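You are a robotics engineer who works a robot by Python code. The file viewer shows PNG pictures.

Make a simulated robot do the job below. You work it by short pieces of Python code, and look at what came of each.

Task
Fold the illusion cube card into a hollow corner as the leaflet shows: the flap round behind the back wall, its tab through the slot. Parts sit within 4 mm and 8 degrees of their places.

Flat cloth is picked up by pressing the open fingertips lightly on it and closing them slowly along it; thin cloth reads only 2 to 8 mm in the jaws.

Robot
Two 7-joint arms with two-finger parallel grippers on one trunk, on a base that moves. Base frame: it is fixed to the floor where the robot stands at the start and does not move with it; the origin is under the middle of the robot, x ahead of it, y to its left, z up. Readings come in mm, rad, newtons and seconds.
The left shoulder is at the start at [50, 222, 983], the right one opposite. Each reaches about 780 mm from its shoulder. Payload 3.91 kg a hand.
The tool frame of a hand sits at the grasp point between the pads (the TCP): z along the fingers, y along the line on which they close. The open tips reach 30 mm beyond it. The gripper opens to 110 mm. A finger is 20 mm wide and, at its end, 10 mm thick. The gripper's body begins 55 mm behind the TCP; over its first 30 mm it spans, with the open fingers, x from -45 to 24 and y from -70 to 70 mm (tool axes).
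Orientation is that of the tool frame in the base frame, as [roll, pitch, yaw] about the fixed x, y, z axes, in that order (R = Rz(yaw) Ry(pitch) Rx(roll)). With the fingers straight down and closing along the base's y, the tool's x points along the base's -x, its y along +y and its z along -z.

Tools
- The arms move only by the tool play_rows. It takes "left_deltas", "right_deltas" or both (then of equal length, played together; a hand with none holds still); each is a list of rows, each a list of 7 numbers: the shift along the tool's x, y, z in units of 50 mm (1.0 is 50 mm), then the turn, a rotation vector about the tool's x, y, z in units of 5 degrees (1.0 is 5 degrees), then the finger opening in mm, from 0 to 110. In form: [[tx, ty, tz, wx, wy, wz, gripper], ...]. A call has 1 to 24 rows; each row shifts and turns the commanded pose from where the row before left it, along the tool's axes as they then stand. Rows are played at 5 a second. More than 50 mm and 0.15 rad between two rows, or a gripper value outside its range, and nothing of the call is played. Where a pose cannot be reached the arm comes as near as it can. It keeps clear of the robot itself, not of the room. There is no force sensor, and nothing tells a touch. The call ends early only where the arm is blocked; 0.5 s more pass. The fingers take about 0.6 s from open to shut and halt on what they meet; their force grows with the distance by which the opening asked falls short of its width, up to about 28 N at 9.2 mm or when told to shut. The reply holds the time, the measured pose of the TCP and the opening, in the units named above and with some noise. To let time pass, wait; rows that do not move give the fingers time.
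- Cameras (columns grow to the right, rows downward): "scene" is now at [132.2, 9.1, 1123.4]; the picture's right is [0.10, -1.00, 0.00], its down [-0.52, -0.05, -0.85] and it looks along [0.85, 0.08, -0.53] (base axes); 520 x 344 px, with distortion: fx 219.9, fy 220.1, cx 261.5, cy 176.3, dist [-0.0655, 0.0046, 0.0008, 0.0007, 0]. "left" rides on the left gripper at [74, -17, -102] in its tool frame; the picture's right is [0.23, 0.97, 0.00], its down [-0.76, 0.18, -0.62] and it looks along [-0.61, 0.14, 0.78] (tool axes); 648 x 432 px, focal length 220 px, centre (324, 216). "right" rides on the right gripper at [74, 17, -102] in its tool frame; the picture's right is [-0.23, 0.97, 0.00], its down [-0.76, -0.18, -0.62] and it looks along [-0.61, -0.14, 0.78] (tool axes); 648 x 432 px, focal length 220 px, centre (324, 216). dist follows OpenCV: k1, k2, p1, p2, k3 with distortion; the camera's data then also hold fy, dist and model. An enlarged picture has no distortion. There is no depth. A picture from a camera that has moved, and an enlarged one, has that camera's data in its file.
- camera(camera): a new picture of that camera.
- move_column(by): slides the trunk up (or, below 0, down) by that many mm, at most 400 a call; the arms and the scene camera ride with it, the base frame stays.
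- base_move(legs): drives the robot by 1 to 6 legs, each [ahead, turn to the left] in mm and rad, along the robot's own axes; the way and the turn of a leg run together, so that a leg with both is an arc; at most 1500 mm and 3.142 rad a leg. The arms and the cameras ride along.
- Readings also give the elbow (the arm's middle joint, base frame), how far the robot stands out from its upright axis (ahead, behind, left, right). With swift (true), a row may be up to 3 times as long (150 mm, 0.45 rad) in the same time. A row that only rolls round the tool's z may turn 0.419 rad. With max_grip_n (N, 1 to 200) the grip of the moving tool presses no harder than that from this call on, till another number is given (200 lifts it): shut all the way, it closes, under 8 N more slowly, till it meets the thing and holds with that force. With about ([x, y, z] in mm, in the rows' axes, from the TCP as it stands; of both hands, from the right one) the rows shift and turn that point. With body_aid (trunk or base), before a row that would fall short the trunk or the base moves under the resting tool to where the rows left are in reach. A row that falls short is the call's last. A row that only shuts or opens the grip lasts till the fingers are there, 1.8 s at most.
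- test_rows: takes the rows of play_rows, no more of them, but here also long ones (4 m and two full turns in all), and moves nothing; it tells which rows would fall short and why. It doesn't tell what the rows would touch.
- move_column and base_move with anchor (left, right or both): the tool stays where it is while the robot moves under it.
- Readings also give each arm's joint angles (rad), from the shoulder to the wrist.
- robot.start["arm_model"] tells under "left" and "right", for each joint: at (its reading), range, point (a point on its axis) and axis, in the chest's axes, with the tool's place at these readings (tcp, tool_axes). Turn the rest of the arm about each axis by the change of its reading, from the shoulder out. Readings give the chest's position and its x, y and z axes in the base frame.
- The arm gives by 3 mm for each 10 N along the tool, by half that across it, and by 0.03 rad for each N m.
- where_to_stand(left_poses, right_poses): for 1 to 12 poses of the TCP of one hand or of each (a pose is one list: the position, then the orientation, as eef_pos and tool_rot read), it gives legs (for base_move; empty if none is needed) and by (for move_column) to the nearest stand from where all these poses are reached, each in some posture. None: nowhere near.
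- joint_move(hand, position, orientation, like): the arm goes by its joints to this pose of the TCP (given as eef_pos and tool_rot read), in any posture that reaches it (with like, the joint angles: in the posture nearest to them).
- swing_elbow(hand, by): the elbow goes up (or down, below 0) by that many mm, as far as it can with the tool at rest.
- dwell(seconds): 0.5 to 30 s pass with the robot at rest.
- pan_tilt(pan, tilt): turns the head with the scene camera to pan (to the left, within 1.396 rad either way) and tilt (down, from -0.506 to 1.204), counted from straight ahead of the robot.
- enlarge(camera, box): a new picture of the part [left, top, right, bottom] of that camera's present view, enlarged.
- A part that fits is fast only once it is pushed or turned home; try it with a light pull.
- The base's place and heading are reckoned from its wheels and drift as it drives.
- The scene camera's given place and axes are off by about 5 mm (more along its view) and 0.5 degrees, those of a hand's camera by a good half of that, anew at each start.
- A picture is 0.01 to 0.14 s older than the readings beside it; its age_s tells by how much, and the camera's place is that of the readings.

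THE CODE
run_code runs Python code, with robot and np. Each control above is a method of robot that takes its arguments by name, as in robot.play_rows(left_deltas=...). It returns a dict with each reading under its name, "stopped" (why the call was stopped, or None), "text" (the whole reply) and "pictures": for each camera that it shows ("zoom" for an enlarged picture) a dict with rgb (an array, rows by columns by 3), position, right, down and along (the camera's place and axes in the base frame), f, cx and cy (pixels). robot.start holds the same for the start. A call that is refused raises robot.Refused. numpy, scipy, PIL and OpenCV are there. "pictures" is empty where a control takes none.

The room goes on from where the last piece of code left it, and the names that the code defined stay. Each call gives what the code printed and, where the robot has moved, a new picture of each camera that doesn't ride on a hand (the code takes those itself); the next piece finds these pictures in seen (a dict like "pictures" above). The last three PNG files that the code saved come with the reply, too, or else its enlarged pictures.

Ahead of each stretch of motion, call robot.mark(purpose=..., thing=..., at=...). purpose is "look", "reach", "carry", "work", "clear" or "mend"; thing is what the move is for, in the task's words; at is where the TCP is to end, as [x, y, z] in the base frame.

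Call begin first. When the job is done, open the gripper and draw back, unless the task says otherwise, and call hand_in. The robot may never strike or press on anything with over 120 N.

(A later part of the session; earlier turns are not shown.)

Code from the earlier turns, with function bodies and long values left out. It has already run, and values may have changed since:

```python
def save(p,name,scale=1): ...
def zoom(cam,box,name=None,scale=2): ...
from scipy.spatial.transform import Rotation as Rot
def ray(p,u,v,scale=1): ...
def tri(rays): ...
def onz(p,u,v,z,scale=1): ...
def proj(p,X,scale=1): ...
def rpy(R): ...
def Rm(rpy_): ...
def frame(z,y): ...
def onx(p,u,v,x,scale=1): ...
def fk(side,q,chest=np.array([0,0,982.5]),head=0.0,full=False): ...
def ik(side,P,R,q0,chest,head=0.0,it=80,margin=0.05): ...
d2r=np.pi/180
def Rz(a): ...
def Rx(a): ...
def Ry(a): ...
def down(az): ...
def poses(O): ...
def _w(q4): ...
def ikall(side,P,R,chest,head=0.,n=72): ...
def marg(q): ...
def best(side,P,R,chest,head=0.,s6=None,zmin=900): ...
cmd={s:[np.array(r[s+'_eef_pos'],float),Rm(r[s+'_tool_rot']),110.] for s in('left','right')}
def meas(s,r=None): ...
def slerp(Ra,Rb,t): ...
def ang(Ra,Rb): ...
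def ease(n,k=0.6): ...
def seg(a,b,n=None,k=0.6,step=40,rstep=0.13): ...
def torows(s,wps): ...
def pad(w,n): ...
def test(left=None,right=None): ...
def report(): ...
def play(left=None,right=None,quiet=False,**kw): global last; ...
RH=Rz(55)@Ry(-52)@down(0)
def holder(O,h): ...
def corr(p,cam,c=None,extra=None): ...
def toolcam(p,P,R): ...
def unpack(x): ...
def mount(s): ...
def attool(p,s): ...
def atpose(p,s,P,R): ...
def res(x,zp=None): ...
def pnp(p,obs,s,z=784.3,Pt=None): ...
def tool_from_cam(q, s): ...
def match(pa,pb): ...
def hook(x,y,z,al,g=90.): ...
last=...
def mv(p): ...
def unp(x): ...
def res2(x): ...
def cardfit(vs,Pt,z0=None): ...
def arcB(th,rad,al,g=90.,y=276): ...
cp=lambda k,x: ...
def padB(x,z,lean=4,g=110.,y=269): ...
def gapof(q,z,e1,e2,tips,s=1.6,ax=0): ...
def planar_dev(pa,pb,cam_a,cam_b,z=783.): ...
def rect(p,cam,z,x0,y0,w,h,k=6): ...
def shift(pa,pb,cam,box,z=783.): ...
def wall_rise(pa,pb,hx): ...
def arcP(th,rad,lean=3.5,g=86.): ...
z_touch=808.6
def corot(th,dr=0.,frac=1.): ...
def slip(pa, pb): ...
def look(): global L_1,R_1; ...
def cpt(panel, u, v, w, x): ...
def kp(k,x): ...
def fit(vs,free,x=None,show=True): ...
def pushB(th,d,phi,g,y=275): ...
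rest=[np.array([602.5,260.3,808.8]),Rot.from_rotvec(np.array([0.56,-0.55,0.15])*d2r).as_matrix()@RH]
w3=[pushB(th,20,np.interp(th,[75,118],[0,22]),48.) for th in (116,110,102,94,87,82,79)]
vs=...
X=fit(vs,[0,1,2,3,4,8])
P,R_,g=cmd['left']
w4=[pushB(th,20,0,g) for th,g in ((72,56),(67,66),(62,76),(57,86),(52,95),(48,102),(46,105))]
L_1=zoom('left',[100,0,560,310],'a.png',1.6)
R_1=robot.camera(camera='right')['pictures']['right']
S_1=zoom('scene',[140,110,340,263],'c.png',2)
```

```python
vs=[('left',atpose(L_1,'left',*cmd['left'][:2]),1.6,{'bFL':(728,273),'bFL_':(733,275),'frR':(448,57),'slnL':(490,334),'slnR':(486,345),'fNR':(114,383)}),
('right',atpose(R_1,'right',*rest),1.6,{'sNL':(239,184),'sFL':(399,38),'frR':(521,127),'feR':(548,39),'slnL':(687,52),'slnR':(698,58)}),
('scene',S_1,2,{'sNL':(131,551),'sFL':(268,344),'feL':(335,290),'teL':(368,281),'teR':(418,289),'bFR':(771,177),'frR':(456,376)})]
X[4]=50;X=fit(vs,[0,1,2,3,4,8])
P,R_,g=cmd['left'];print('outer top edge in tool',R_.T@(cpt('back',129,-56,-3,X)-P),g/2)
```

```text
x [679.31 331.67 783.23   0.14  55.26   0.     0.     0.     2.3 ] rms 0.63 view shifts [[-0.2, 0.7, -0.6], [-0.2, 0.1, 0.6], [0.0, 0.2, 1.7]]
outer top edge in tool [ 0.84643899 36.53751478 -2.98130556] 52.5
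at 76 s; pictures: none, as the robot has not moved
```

```python
HX,HZ=679.2,781.6;OY=331.7
def pushB2(th,rho,phi,g,y):
    c,s=np.cos(th*d2r),np.sin(th*d2r)
    if th+phi<90: return pushB(th,129-rho,phi,g,y)
    n=np.array([s,-c]);t=rho*np.array([c,s])+1.5*n
    t=t+n*max(0,-10*(np.array([np.cos(phi*d2r),-np.sin(phi*d2r)])@n))
    return padB(HX+t[0],HZ+t[1],phi,g,y)
def hold_at(u,v,z): # right finger's pad corner at card (u,v)
    p=np.array([HX+u,OY+v,0])-RH@np.array([-10,25,30]);p[2]=z;return [p,RH,50.]
a=cmd['right'];h1=hold_at(-119,-98,z_touch+5);h2=hold_at(-119,-98,z_touch-4.0)
wr=[[a[0]+[0,0,6],RH,50.],[np.array([a[0][0]-3,a[0][1]-2,z_touch+6]),RH,50.]];wr+=seg(wr[-1],h1,n=4)+seg(h1,h2,n=2,k=0)
print(h2[0])
YL=OY-45
p0=pushB2(53,106,0,88.,YL)
wl=pad([cmd['left']],4)+seg(cmd['left'],p0,n=4)
def pB(th): return pushB2(th,np.interp(th,[55,130],[106,98]),np.interp(th,[60,115],[0,20]),np.interp(th,[53,85],[88,50]),YL)
w2=[pB(th) for th in (56,62,70,79,89,99,109,118,126,132,135)]
# clearance between the hands, from rough boxes
def boxes(P,R,g,side):
    sg=1 if side=='right' else -1
    B=[([-10,g/2,-55],[10,g/2+14,3]),([-10,-g/2-14,-55],[10,-g/2,3]),([-10,g/2,3],[10,g/2+10,30]),([-10,-g/2-10,3],[10,-g/2,30]),([-21,-max(56,g/2+16),-100],[24,max(56,g/2+16),-55]),([-46,-30,-102],[-21,30,-58]),([-38,-38,-200],[38,38,-100]),([56,17*sg-18,-128],[98,17*sg+18,-92]),([30,17*sg*.6-10,-135],[60,17*sg*.6+10,-112])]
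    out=[]
    for lo,hi in B:
        ax=[np.linspace(l,h,max(2,int((h-l)/7)+1)) for l,h in zip(lo,hi)];G=np.stack(np.meshgrid(*ax),-1).reshape(-1,3)
        G=G[((G==lo)|(G==hi)).any(1)];out.append(G)
    return np.vstack(out)@R.T+P
from scipy.spatial import cKDTree
def clear_hands(l,r_): return cKDTree(boxes(*l,'left')).query(boxes(*r_,'right'))[0].min()
def cardpts(x,panels=('floor','back','side','flap','tab')):
    o=[]
    for pn,us,vs_ in(('floor',(-129,0),(-128,0)),('back',(0,129),(-128,-1)),('side',(-129,3.5),(0,129)),('flap',(3.6,53),None),('tab',(53.2,64),(62,98))):
        if pn not in panels: continue
        for u in np.linspace(*us,max(3,int((us[1]-us[0])/5))):
            vv=vs_ or (np.interp(u,[3.6,53],[20,48]),np.interp(u,[3.6,53],[122.6,111.5]))
            for v in np.linspace(*vv,int((vv[1]-vv[0])/5)): o.append((pn,u,v))
    out=[]
    for pn in panels:
        A=np.array([(u,v) for p_,u,v in o if p_==pn]);p0_=cpt(pn,0,0,-1.5,x);eu=cpt(pn,1,0,-1.5,x)-p0_;ev=cpt(pn,0,1,-1.5,x)-p0_
        out.append(p0_+np.outer(A[:,0],eu)+np.outer(A[:,1],ev))
    return np.vstack(out)
for th in (100,120,135,150,160,168,172):
    x=X.copy();x[4]=th;print(th,'hands',round(clear_hands(pB(th),h2)),'wall-right hand',round(cKDTree(cardpts(x,('back',))).query(boxes(h2[0]+[0,0,4],RH,50.,'right'))[0].min()))
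t=test(left=wl+w2,right=wr)
```

```text
[529.69295605 233.71759588 804.6       ]
100 hands 94 wall-right hand 99
120 hands 76 wall-right hand 68
135 hands 55 wall-right hand 40
150 hands 43 wall-right hand 19
160 hands 38 wall-right hand 2
168 hands 27 wall-right hand 2
172 hands 23 wall-right hand 3
19 rows: right hand would fall short: row 6 (row 6: joint 5 at its end (1 is at the shoulder); short by 9.0 mm and 0.0 rad; another posture of the arm reaches the last pose; with body_aid the robot looks for a place from which the rows are in reach)
at 76 s; pictures: scene
```

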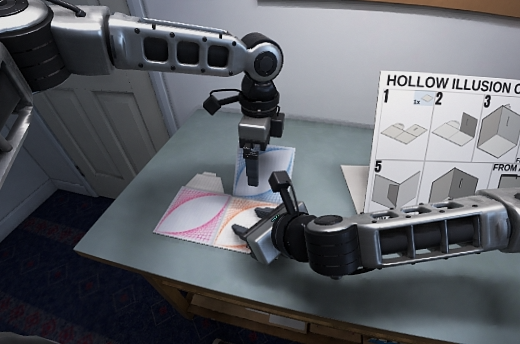

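```python
def holdp(u,v,z,az,tilt,g=50.,fy=1):
    R=Rz(az)@Ry(-tilt)@down(0);return [np.array([HX+u,OY+v,z])-R@np.array([-10,fy*g/2,30]),R,g]
def gripS(tilt,u=-105,h=100):
    return [np.array([HX+u,OY+1.5,781+h]),Ry(-tilt)@down(0),10.]
cands={'front az55':holdp(-121,-98,783,55,52),'front az30':holdp(-122,-98,783,30,55),'front az10':holdp(-122,-98,783,10,55),'front az0':holdp(-123,-90,783,0,55),'mid':holdp(-45,-80,783,55,52),'grip30':gripS(30),'grip45':gripS(45),'grip60':gripS(60)}
for k in list(cands)[:4]:
    print(k,[(th,round(cKDTree(cardpts(np.r_[X[:4],th,X[5:]],('back',))).query(boxes(*cands[k],'right'))[0].min())) for th in (150,160,165,170)])
for bx,by,hd,zc in ((240,178,0,1043),(170,178,0,1043),(140,178,0,1043),(170,178,0.2,1043),(190,178,0.3,1043),(170,178,0,1120),(170,178,0.2,1120)):
    o=[]
    for k,x in cands.items():
        m,q,d=best('right',x[0],x[1],np.array([bx,by,zc],float),hd,s6=1,zmin=930);o.append((k,round(float(m),2),round(d)))
    l=[round(best('left',np.array([HX+69,OY,880]),down(180),np.array([bx,by,zc],float),hd,s6=-1)[2]),round(best('left',*pB(135)[:2],np.array([bx,by,zc],float),hd,s6=-1)[2])]
    print((bx,by,hd,zc),o,l)
```

```text
front az55 [(150, 20), (160, 0), (165, 2), (170, 2)]
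front az30 [(150, 31), (160, 10), (165, 2), (170, 2)]
front az10 [(150, 35), (160, 13), (165, 4), (170, 1)]
front az0 [(150, 37), (160, 16), (165, 4), (170, 1)]
(240, 178, 0, 1043) [('front az55', -0.06, 247), ('front az30', 0.14, 268), ('front az10', 0.15, 313), ('front az0', 0.07, 348), ('mid', 0.13, 309), ('grip30', 0.11, 422), ('grip45', 0.07, 407), ('grip60', 0.0, 402)] [464, 390]
(170, 178, 0, 1043) [('front az55', 0.12, 295), ('front az30', 0.12, 302), ('front az10', 0.27, 340), ('front az0', 0.21, 372), ('mid', 0.32, 364), ('grip30', 0.16, 458), ('grip45', 0.14, 438), ('grip60', 0.11, 428)] [533, 458]
(140, 178, 0, 1043) [('front az55', 0.2, 318), ('front az30', 0.09, 320), ('front az10', 0.28, 355), ('front az0', 0.27, 386), ('mid', 0.42, 389), ('grip30', 0.17, 475), ('grip45', 0.16, 453), ('grip60', 0.14, 442)] [563, 487]
(170, 178, 0.2, 1043) [('front az55', 0.01, 256), ('front az30', 0.13, 268), ('front az10', 0.34, 310), ('front az0', 0.27, 343), ('mid', 0.21, 322), ('grip30', 0.38, 422), ('grip45', 0.31, 405), ('grip60', 0.22, 397)] [579, 503]
(190, 178, 0.3, 1043) [('front az55', -0.11, 223), ('front az30', 0.09, 243), ('front az10', 0.26, 288), ('front az0', 0.24, 322), ('mid', 0.09, 286), ('grip30', 0.44, 394), ('grip45', 0.35, 379), ('grip60', 0.22, 374)] [581, 505]
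(170, 178, 0, 1120) [('front az55', -0.04, 333), ('front az30', -0.02, 341), ('front az10', 0.17, 376), ('front az0', 0.18, 405), ('mid', 0.2, 395), ('grip30', 0.16, 464), ('grip45', 0.15, 449), ('grip60', 0.08, 446)] [535, 460]
(170, 178, 0.2, 1120) [('front az55', -0.07, 299), ('front az30', -0.03, 312), ('front az10', 0.23, 348), ('front az0', 0.25, 378), ('mid', 0.07, 357), ('grip30', 0.38, 429), ('grip45', 0.31, 417), ('grip60', 0.21, 417)] [580, 505]
at 76 s; pictures: none, as the robot has not moved
```

```python
a=cmd['right']
robot.mark(purpose='reach',thing='front edge of the floor panel',at=[532,260,818])
play(right=[[a[0]+[0,0,6],RH,50.],[np.array([a[0][0],a[0][1],z_touch+10]),RH,50.]],quiet=True)
before={s:meas(s) for s in('left','right')};b0=np.array(last['robot x, y, heading'])
last=robot.base_move(legs=[[-70,0]],anchor='left');print(last['text'])
b1=np.array(last['robot x, y, heading']);print(b1-b0,{s:(meas(s)[0]-before[s][0]).round(1) for s in before})
cmd['right'][0]=cmd['right'][0]+np.r_[(b1-b0)[:2],0];report()
L_1=zoom('left',[100,0,560,310],'a.png',1.6);R_1=robot.camera(camera='right')['pictures']['right'];save(R_1,'b.png',1.6);S_1=zoom('scene',[160,100,340,233],'c.png',2)
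```

```text
t: 78.3
left_eef_pos: [717.4, 274.6, 882.6]
left_tool_rot: [-3.139, 0.001, 1.57]
left_opening: 104.8
left_joint angles: [1.82, 0.278, -1.927, 1.143, 1.915, -1.422, -0.778]
left_elbow: [502.9, 464.3, 1112.1]
right_eef_pos: [531.3, 261.0, 818.3]
right_tool_rot: [3.136, -0.91, 0.962]
right_opening: 50.0
right_joint angles: [1.403, 0.396, -1.84, 2.173, -2.758, 0.916, 1.25]
right_elbow: [498.2, -139.2, 993.8]
trunk travel left (down, up): [-287.0, 195.0]
robot x, y, heading: [171.7, 182.6, -0.001]
stands out: [614.0, 293.0, 358.0, 380.0]
chest position: [170.1, 179.5, 1045.5]
chest axes: [[1.0, 0.0023, 0.0001], [-0.0023, 1.0, 0.0], [-0.0001, 0.0, 1.0]]
head pan, tilt: [0.206, 0.761]
[-68.6     7.     -0.004] {'left': array([ 0. ,  0.6, -1.9]), 'right': array([-68.7,  -0.2,   0.2])}
left pos [717.4 274.6 882.6] meas-cmd [ 0.4 -0.4 -1. ] rot err deg [-0.06  0.15 -0.05] open 104.8 q [ 1.82  0.28 -1.93  1.14  1.92 -1.42 -0.78] elbow [ 503.  464. 1112.]
right pos [531.3 261.  818.3] meas-cmd [-2.6 -5.7 -0.3] rot err deg [ 0.   -0.24 -0.13] open 50.0 q [ 1.4   0.4  -1.84  2.17 -2.76  0.92  1.25] elbow [ 498. -139.  994.]
t 78.3 chest [170.1, 179.5, 1045.5] stopped None
at 78 s; pictures: scene, a.png, b.png, c.png
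```

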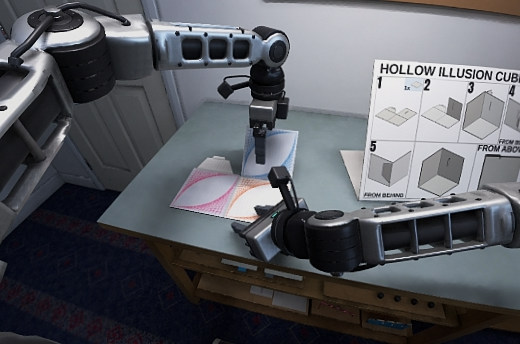

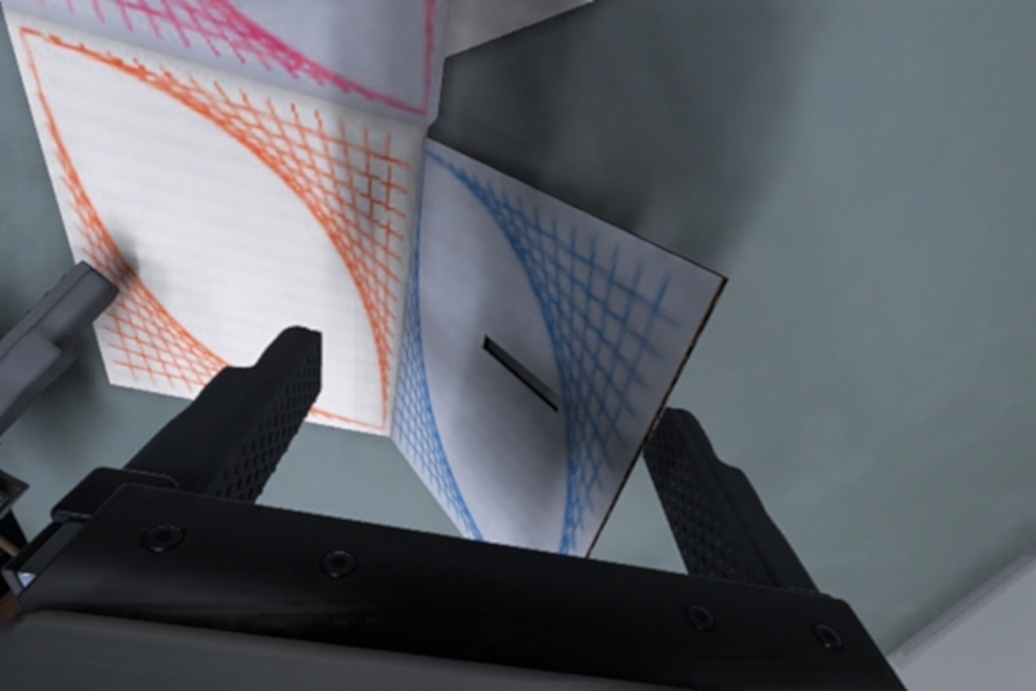

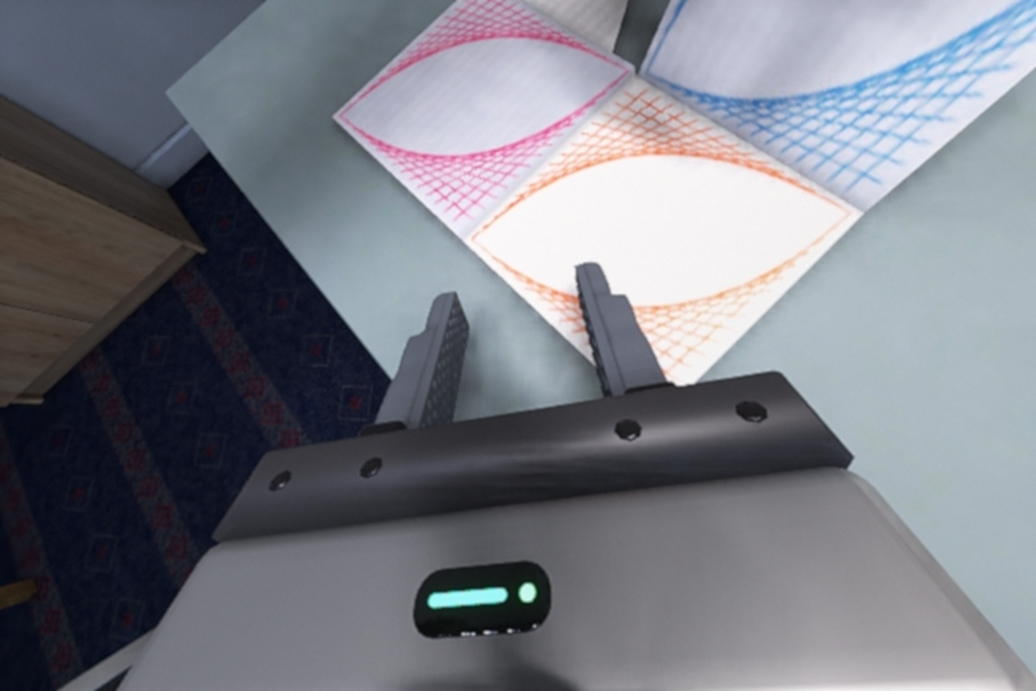

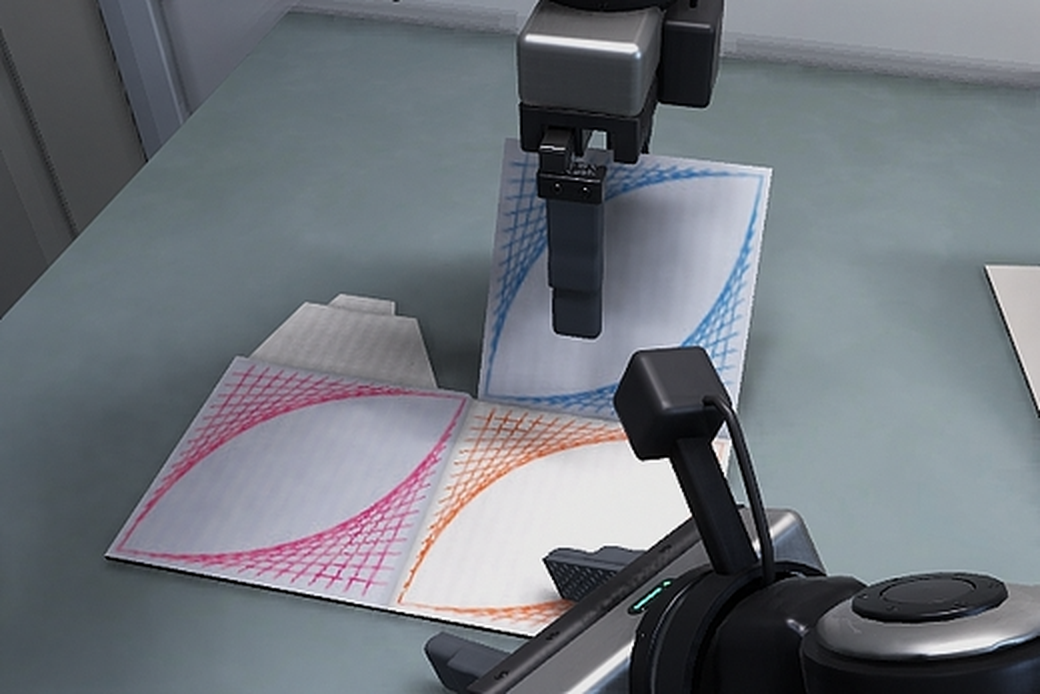

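```python
cmd['right'][0]=np.array([532.3,260.2,818.6])
vs=[('left',atpose(L_1,'left',*cmd['left'][:2]),1.6,{'bFL':(723,277),'bFL_':(728,279),'frR':(444,58),'slnL':(486,335),'slnR':(483,347),'fNR':(110,384)}),
('right',atpose(R_1,'right',*cmd['right'][:2]),1.6,{'sNL':(332,117),'frR':(613,52),'sFR':(635,66),'hb':(863,213)}),
('scene',S_1,2,{'sNL':(105,556),'sFL':(236,356),'feL':(303,303),'teL':(340,293),'teR':(394,302),'bFR':(772,169),'bFL':(506,139),'frR':(438,387)})]
X[8]=2.0;X=fit(vs,[0,1,2,3,4])
HX,OY=X[0],X[1];YL=OY-45
zt=z_touch-26.35
h1=holdp(-122,-75,zt+8,28,55);h2=holdp(-122,-75,zt-3.8,28,55)
wr=seg(cmd['right'],h1,n=6,k=0.5)+seg(h1,h2,n=3,k=0)
p0=pushB2(53,106,0,88.,YL)
wl=pad([cmd['left']],5)+seg(cmd['left'],p0,n=4)
w2=[pB(th) for th in (56,62,70,79,89,99,109,118,126,132,135)]
for th in (120,135,150,158,162):
    x=X.copy();x[4]=th;print(th,'hands',round(clear_hands(pB(th),h2)),'wall-right hand',round(cKDTree(cardpts(x,('back',))).query(boxes(h2[0]+[0,0,4],h2[1],50.,'right'))[0].min()))
t=test(left=wl+w2,right=wr)
```

```text
x [678.   331.08 783.25  -0.05  55.06   0.     0.     0.     2.  ] rms 0.6 view shifts [[-0.2, 0.5, -0.4], [-0.1, 0.1, 0.3], [-0.2, 0.2, 1.7]]
120 hands 71 wall-right hand 83
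135 hands 53 wall-right hand 61
150 hands 34 wall-right hand 32
158 hands 29 wall-right hand 15
162 hands 23 wall-right hand 7
20 rows: every row is in reach
at 78 s; pictures: scene
```

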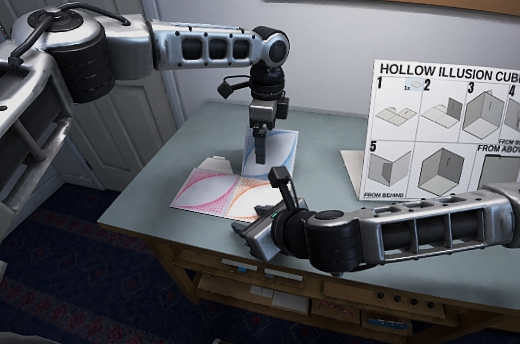

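```python
robot.mark(purpose='reach',thing='front edge of the floor panel',at=[float(x) for x in h2[0].round()])
play(left=wl,right=wr)
robot.mark(purpose='work',thing='back wall',at=[float(x) for x in w2[-1][0].round()])
play(left=w2)
def snap(lb=[100,0,560,310],sb=[160,120,340,253]):
    global L_1,R_1,S_1
    L_1=zoom('left',lb,'a.png',1.6);R_1=robot.camera(camera='right')['pictures']['right'];save(R_1,'b.png',1.6);S_1=zoom('scene',sb,'c.png',2)
snap()
```

```text
left pos [714.3 286.2 892.5] meas-cmd [1.5 0.1 1.8] rot err deg [-0.06 -0.03 -0.05] open 87.3 q [ 1.84  0.32 -1.92  1.18  1.91 -1.43 -0.78] elbow [ 501.  478. 1115.]
right pos [527.2 270.  807.9] meas-cmd [-0.4  0.7  4.1] rot err deg [-0.09 -1.03  0.05] open 50.0 q [ 1.48  0.06 -2.01  2.12 -2.87  1.46  1.87] elbow [ 517.  -38. 1011.]
t 80.7 chest [171.4, 180.3, 1046.1] stopped None
left pos [595.3 285.6 890.6] meas-cmd [-1.2 -0.5  1.9] rot err deg [-0.23  0.09  0.01] open 49.6 q [ 1.85  0.44 -1.91  1.5   2.14 -1.58 -0.61] elbow [ 487.  514. 1117.]
right pos [527.5 269.9 807.8] meas-cmd [-0.1  0.6  4. ] rot err deg [-0.15 -1.06  0.18] open 50.0 q [ 1.48  0.06 -2.01  2.12 -2.87  1.46  1.87] elbow [ 519.  -41. 1012.]
t 83.3 chest [171.2, 180.8, 1045.6] stopped None
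at 83 s; pictures: scene, a.png, b.png, c.png
```

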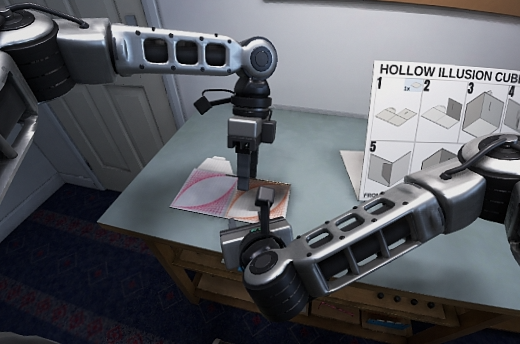

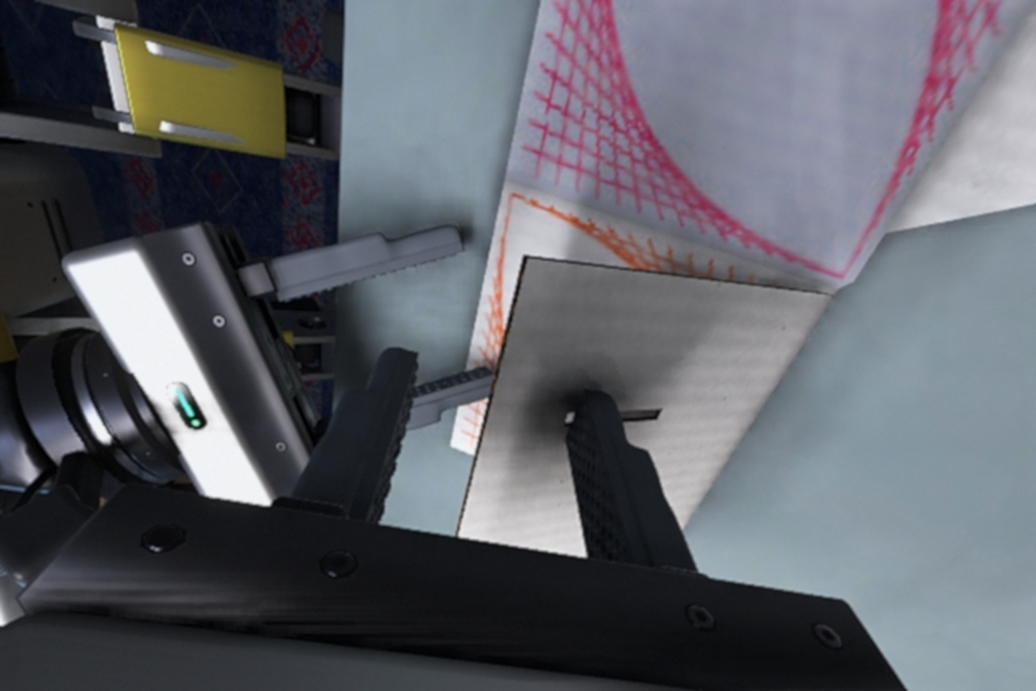

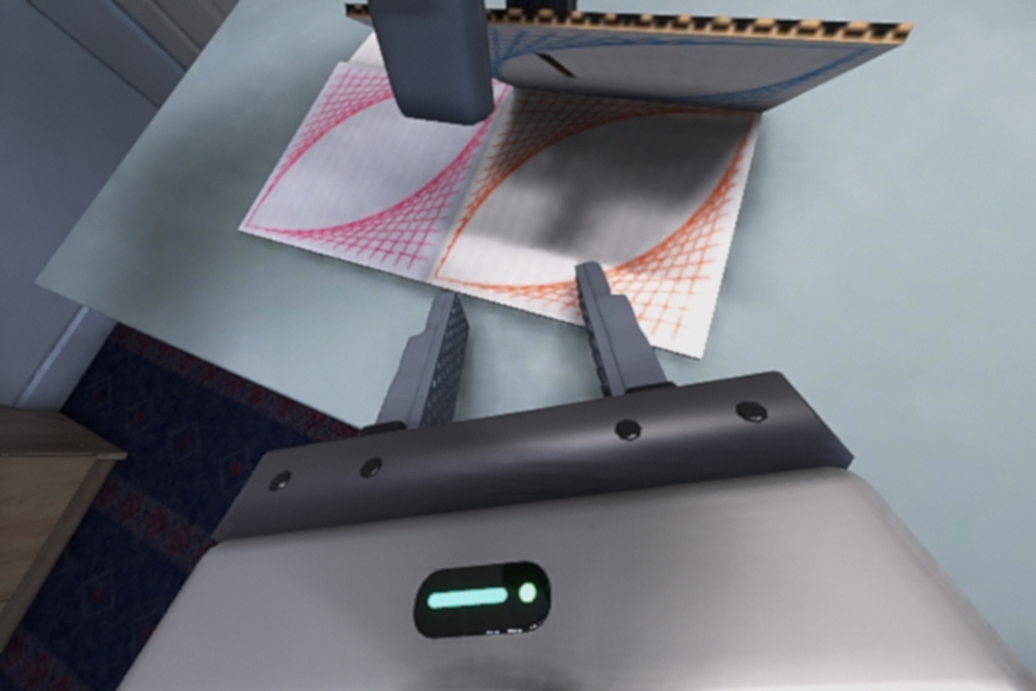

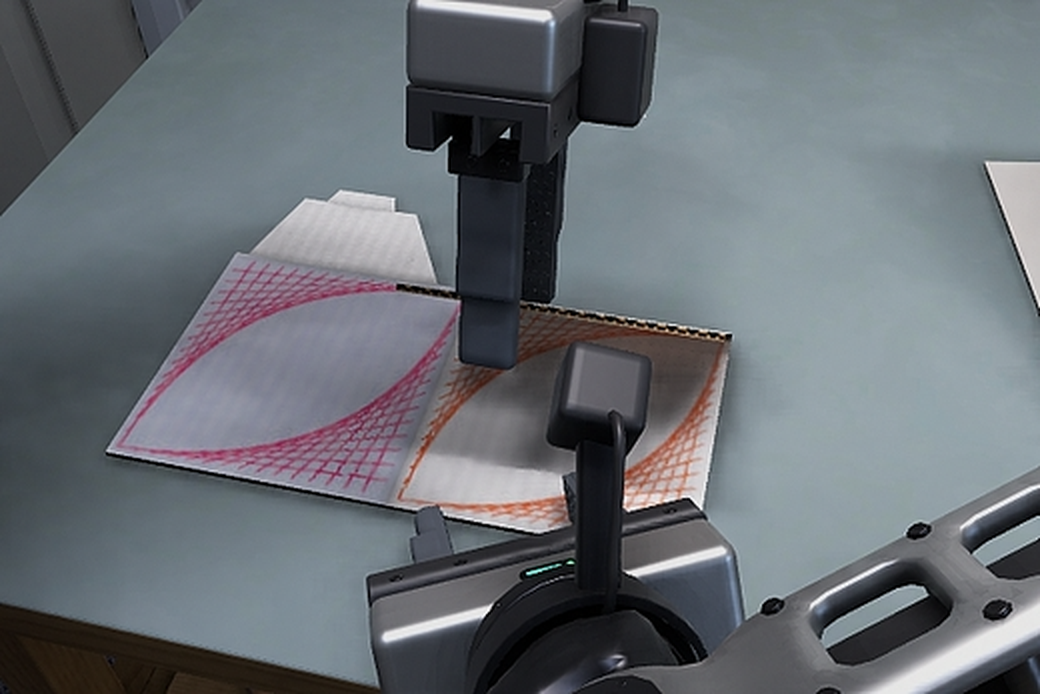

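```python
rest=list(meas('right'))
def fitnow(lo,ro,so,free,lpose=None,rpose=None):
    global X
    vs=[]
    if lo: vs.append(('left',atpose(L_1,'left',*(lpose or cmd['left'][:2])),1.6,lo))
    if ro: vs.append(('right',atpose(R_1,'right',*(rpose or rest)),1.6,ro))
    if so: vs.append(('scene',S_1,2,so))
    X=fit(vs,free);return X
X[4]=135
fitnow({'bFL_':(527,256),'frR':(886,232),'fNR':(449,446)},{'sNL':(238,229),'sFL':(338,62),'fNR':(701,359),'bFR':(906,41),'bFR_':(913,24),'bFL':(346,15)},{'sNL':(106,451),'sFL':(236,252),'feL':(304,198),'teL':(340,189),'teR':(395,197),'bFL':(396,290),'bFR':(732,341)},[0,1,2,3,4])
w2=[pB(th) for th in (138,142,146,149)]
robot.mark(purpose='work',thing='back wall',at=[float(x) for x in w2[-1][0].round()])
play(left=w2);snap()
```

```text
x [676.73 331.72 784.2    0.14 134.41   0.     0.     0.     2.  ] rms 0.85 view shifts [[-1.0, 0.8, -0.1], [-0.1, -0.0, 0.3], [-1.7, -0.1, 3.0]]
left pos [582.6 286.6 872. ] meas-cmd [1.1 0.5 1.9] rot err deg [-0.23  0.09 -0.1 ] open 49.6 q [ 1.83  0.47 -1.92  1.57  2.11 -1.53 -0.58] elbow [ 488.  521. 1110.]
right pos [527.2 269.9 807.8] meas-cmd [-0.4  0.6  4. ] rot err deg [-0.15 -1.06  0.18] open 50.0 q [ 1.48  0.06 -2.01  2.12 -2.87  1.46  1.87] elbow [ 519.  -41. 1012.]
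t 84.4 chest [171.2, 180.8, 1045.6] stopped None
at 84 s; pictures: scene, a.png, b.png, c.png
```

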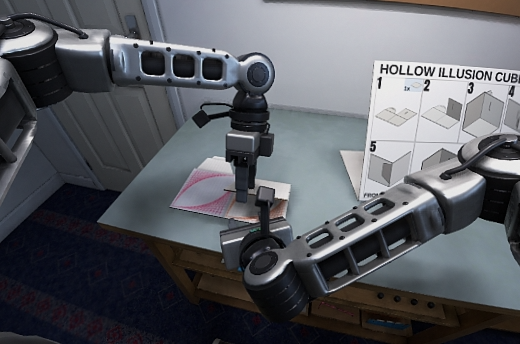

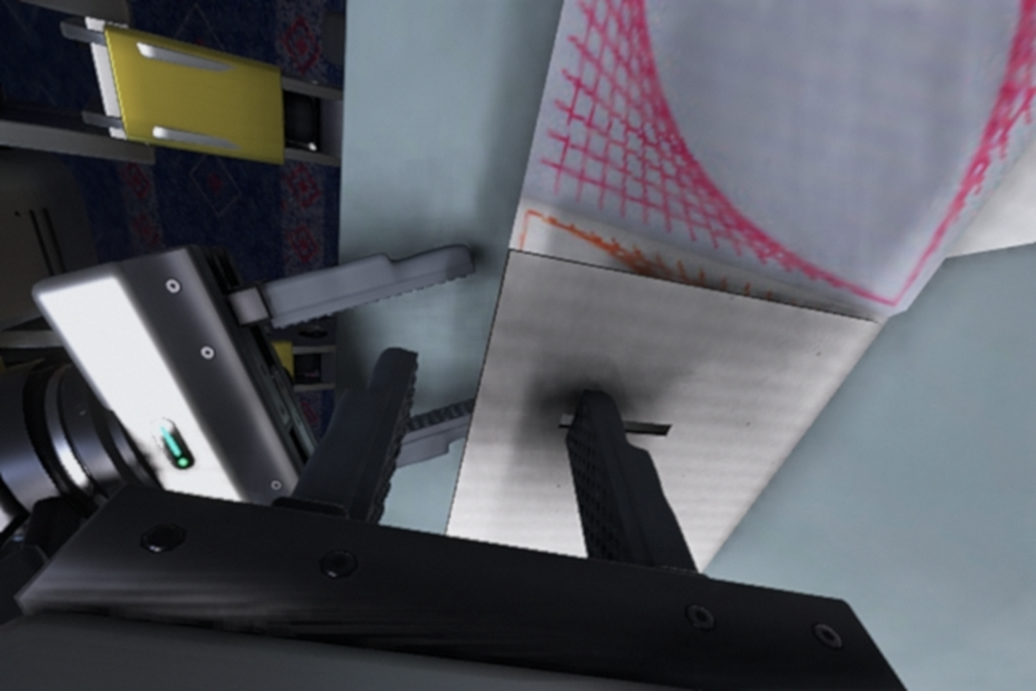

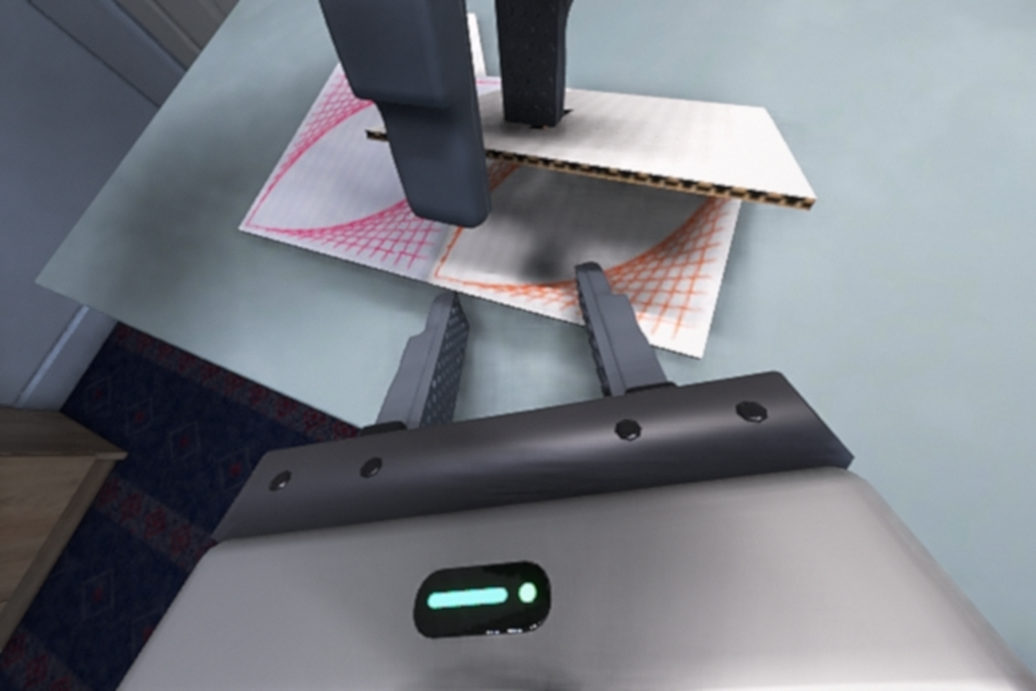

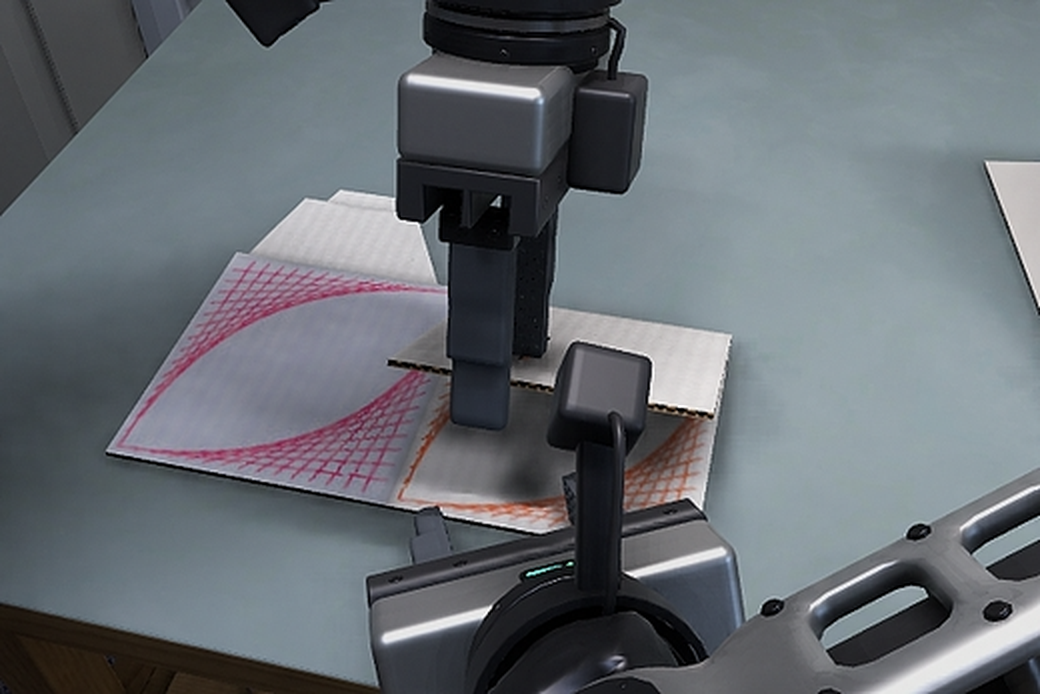

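```python
w2=[pB(th) for th in (152,156,159.5,161.5,161.5)]
robot.mark(purpose='work',thing='back wall',at=[float(x) for x in w2[-1][0].round()])
play(left=w2);snap()
```

```text
left pos [573.8 286.2 851.1] meas-cmd [ 1.4  0.1 -0. ] rot err deg [-0.23  0.09  0.01] open 49.7 q [ 1.79  0.48 -1.93  1.61  2.07 -1.49 -0.56] elbow [ 489.  524. 1096.]
right pos [527.1 270.  807.8] meas-cmd [-0.5  0.7  4. ] rot err deg [-0.15 -1.06  0.18] open 50.0 q [ 1.48  0.06 -2.01  2.12 -2.87  1.46  1.87] elbow [ 515.  -42. 1011.]
t 85.5 chest [171.1, 180.8, 1045.6] stopped None
at 86 s; pictures: scene, a.png, b.png, c.png
```

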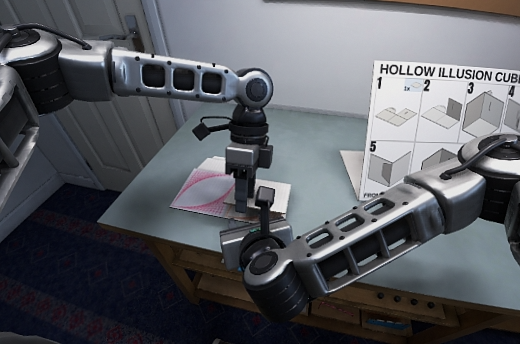

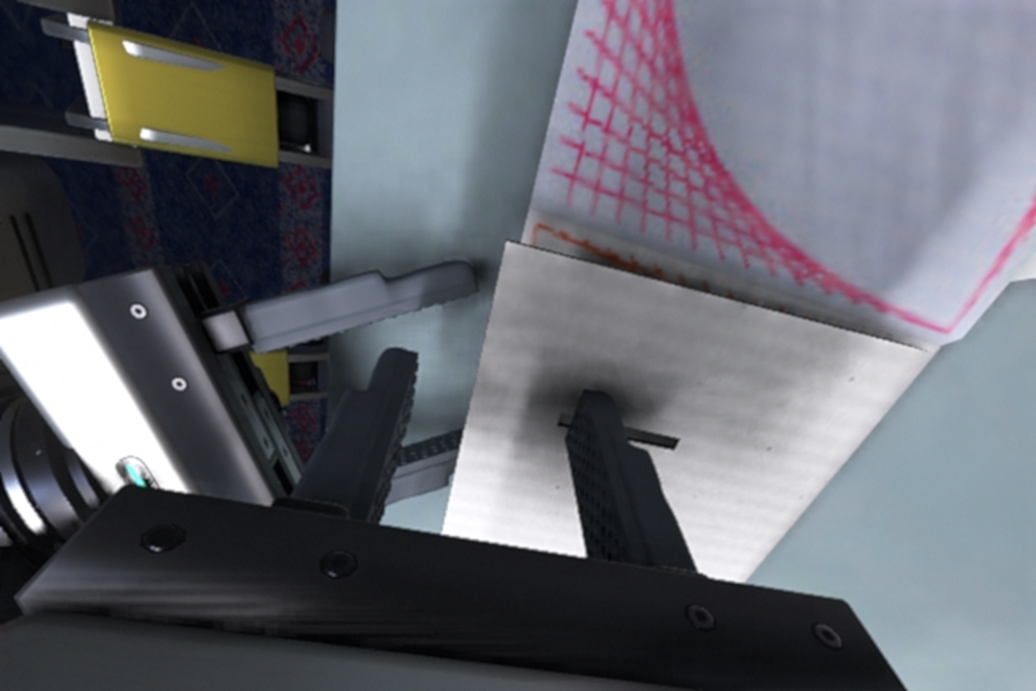

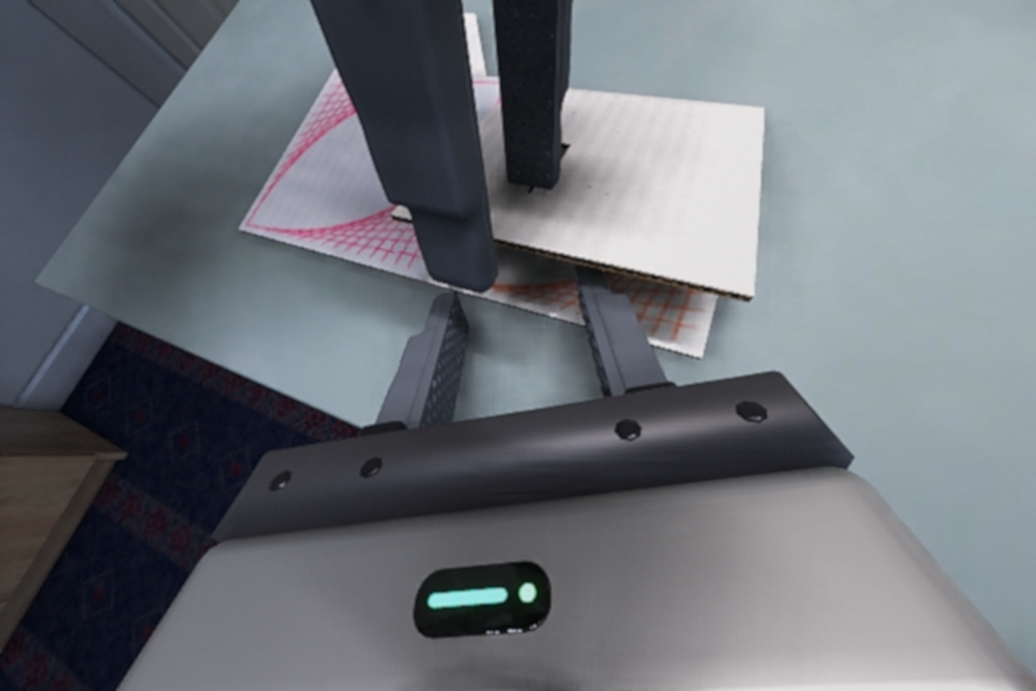

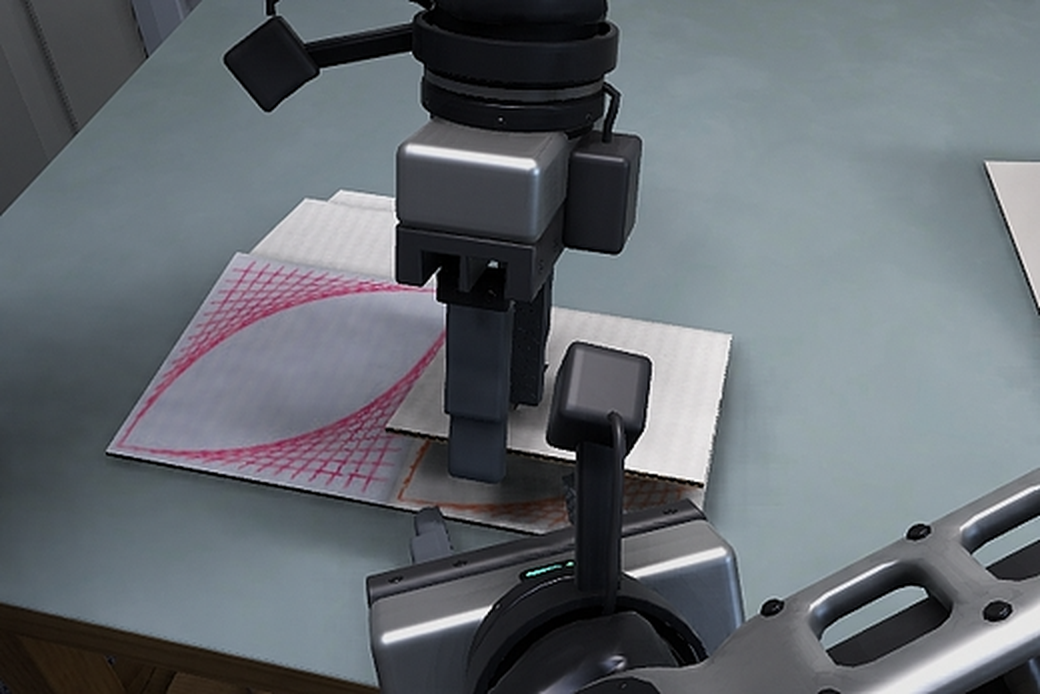

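```python
X[4]=161
fitnow({'bFL_':(507,241),'slnL_':(680,439),'slnR_':(675,449)},{'sNL':(238,229),'sFL':(338,62),'fNR':(701,359),'bFR':(752,301),'bFR_':(754,296)},{'sNL':(106,451),'sFL':(236,252),'feL':(304,198),'teL':(340,189),'bFL_':(386,429)},[0,1,2,3,4])
h3=holdp(-122,-75,zt+2,28,55);h4=holdp(-152,-78,zt+3,28,53)
wr=[holdp(-122,-75,zt,28,55),h3]+seg(h3,h4,n=3)
w2=pad([cmd['left']],4)+[pB(th) for th in (163,167,171,174,175.5)]
for th in (170,176):
    x=X.copy();x[4]=th;print(th,'hands',round(clear_hands(pB(th),h4)),'wall-right hand',round(cKDTree(cardpts(x,('back',))).query(boxes(*h4,'right'))[0].min()))
t=test(left=w2,right=wr)
```

```text
x [676.41 331.68 784.43   0.15 160.77   0.     0.     0.     2.  ] rms 0.65 view shifts [[-0.2, 0.6, -0.6], [0.0, 0.4, 0.6], [-0.4, -0.0, 0.8]]
170 hands 25 wall-right hand 9
176 hands 18 wall-right hand 12
9 rows: every row is in reach
at 86 s; pictures: scene
```

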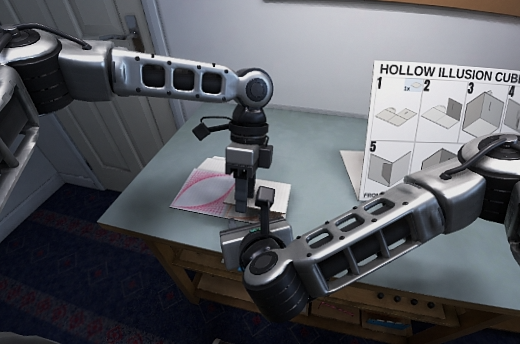

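```python
w2=pad([cmd['left']],4)+[pB(th) for th in (163,167,170.5,172.5)]
robot.mark(purpose='work',thing='back wall',at=[float(x) for x in w2[-1][0].round()])
play(left=w2,right=wr);snap()
```

```text
left pos [569.1 286.2 834.7] meas-cmd [ 1.   0.1 -0.1] rot err deg [-0.23  0.09  0.01] open 49.7 q [ 1.78  0.48 -1.95  1.64  2.05 -1.45 -0.54] elbow [ 490.  524. 1094.]
right pos [498.6 267.1 810.4] meas-cmd [ 0.2  0.4 -0.9] rot err deg [ 0.23 -0.39  0.1 ] open 50.0 q [ 1.48  0.03 -1.99  2.2  -2.81  1.54  1.9 ] elbow [ 522.  -36. 1010.]
t 87.5 chest [170.3, 178.6, 1043.9] stopped None
at 87 s; pictures: scene, a.png, b.png, c.png
```

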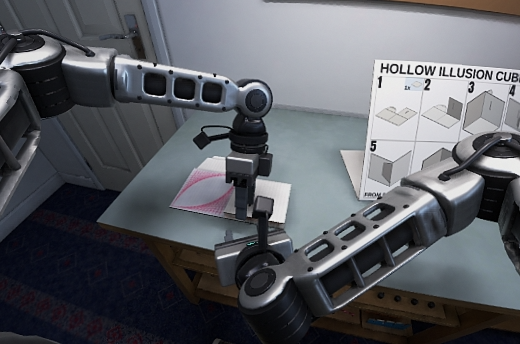

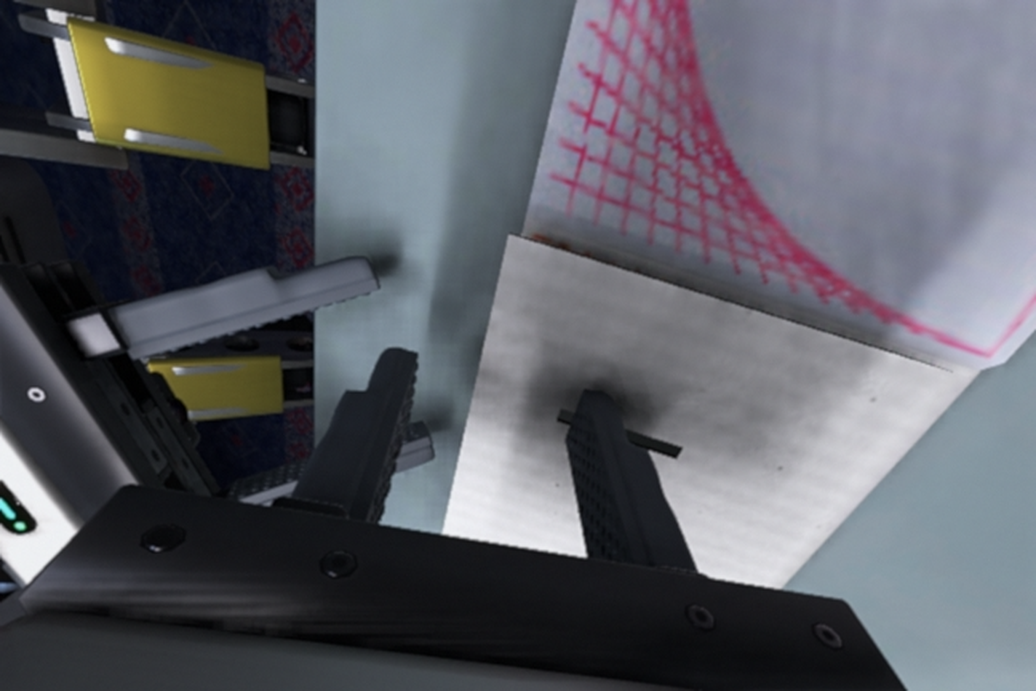

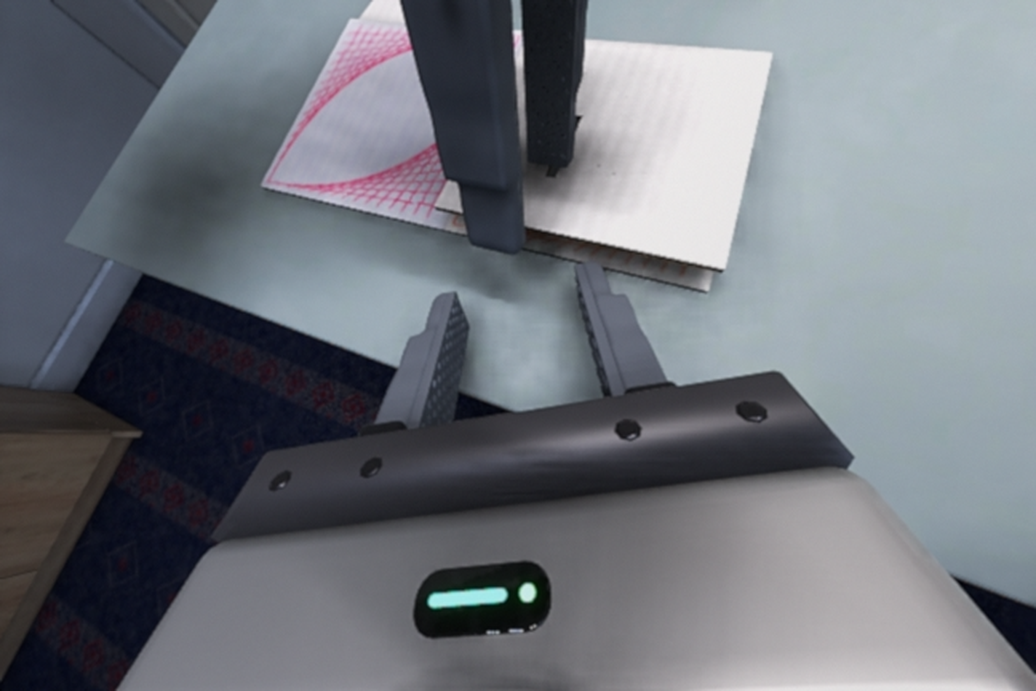

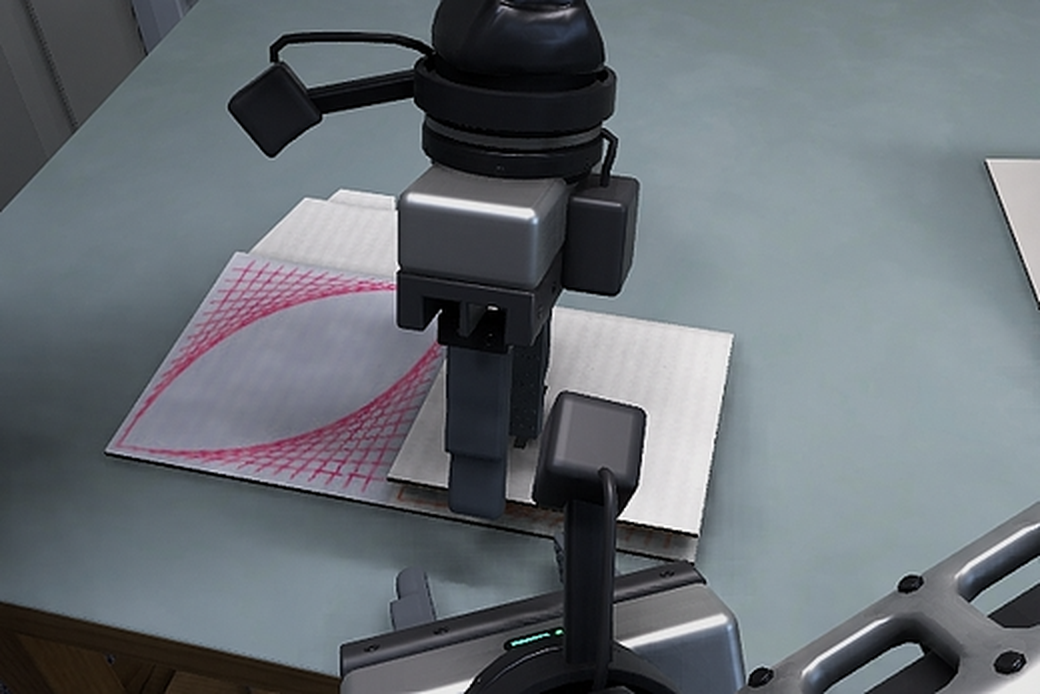

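```python
w2=[pB(th) for th in (171,166,161,158,157,156.5,156,155,152,146,137,126,115,104,95,88,82,77,74)]
for x,g in zip(w2[-6:],(50,52,55,58,61,62)): pass
w2=w2[:-6]+[pushB2(th,np.interp(th,[55,130],[106,98]),np.interp(th,[60,115],[0,20]),g,YL) for th,g in zip((104,95,88,82,77,74),(50,52,55,58,61,62))]
wr=pad([cmd['right']],2)+seg(cmd['right'],holdp(-121,-75,zt+3,28,54),n=3)+[holdp(-121,-75,zt-1,28,54),holdp(-121,-75,zt-3.5,28,54)]
robot.mark(purpose='clear',thing='back wall',at=[float(x) for x in w2[-1][0].round()])
t=test(left=w2,right=wr)
if 'every row' in t['text']:
    play(left=w2,right=wr);snap(sb=[160,100,340,233])
```

```text
19 rows: every row is in reach
left pos [684.8 287.1 915.1] meas-cmd [0.2 1.  2.2] rot err deg [ 0.17 -0.13 -0.16] open 62.0 q [ 1.88  0.35 -1.89  1.25  1.98 -1.53 -0.74] elbow [ 494.  483. 1126.]
right pos [531.6 270.9 807.7] meas-cmd [2.6 1.4 3.2] rot err deg [-0.09 -1.06 -0.  ] open 50.0 q [ 1.49  0.06 -1.99  2.11 -2.84  1.44  1.86] elbow [ 518.  -42. 1012.]
t 92.2 chest [169.9, 178.5, 1043.9] stopped None
at 92 s; pictures: scene, a.png, b.png, c.png
```

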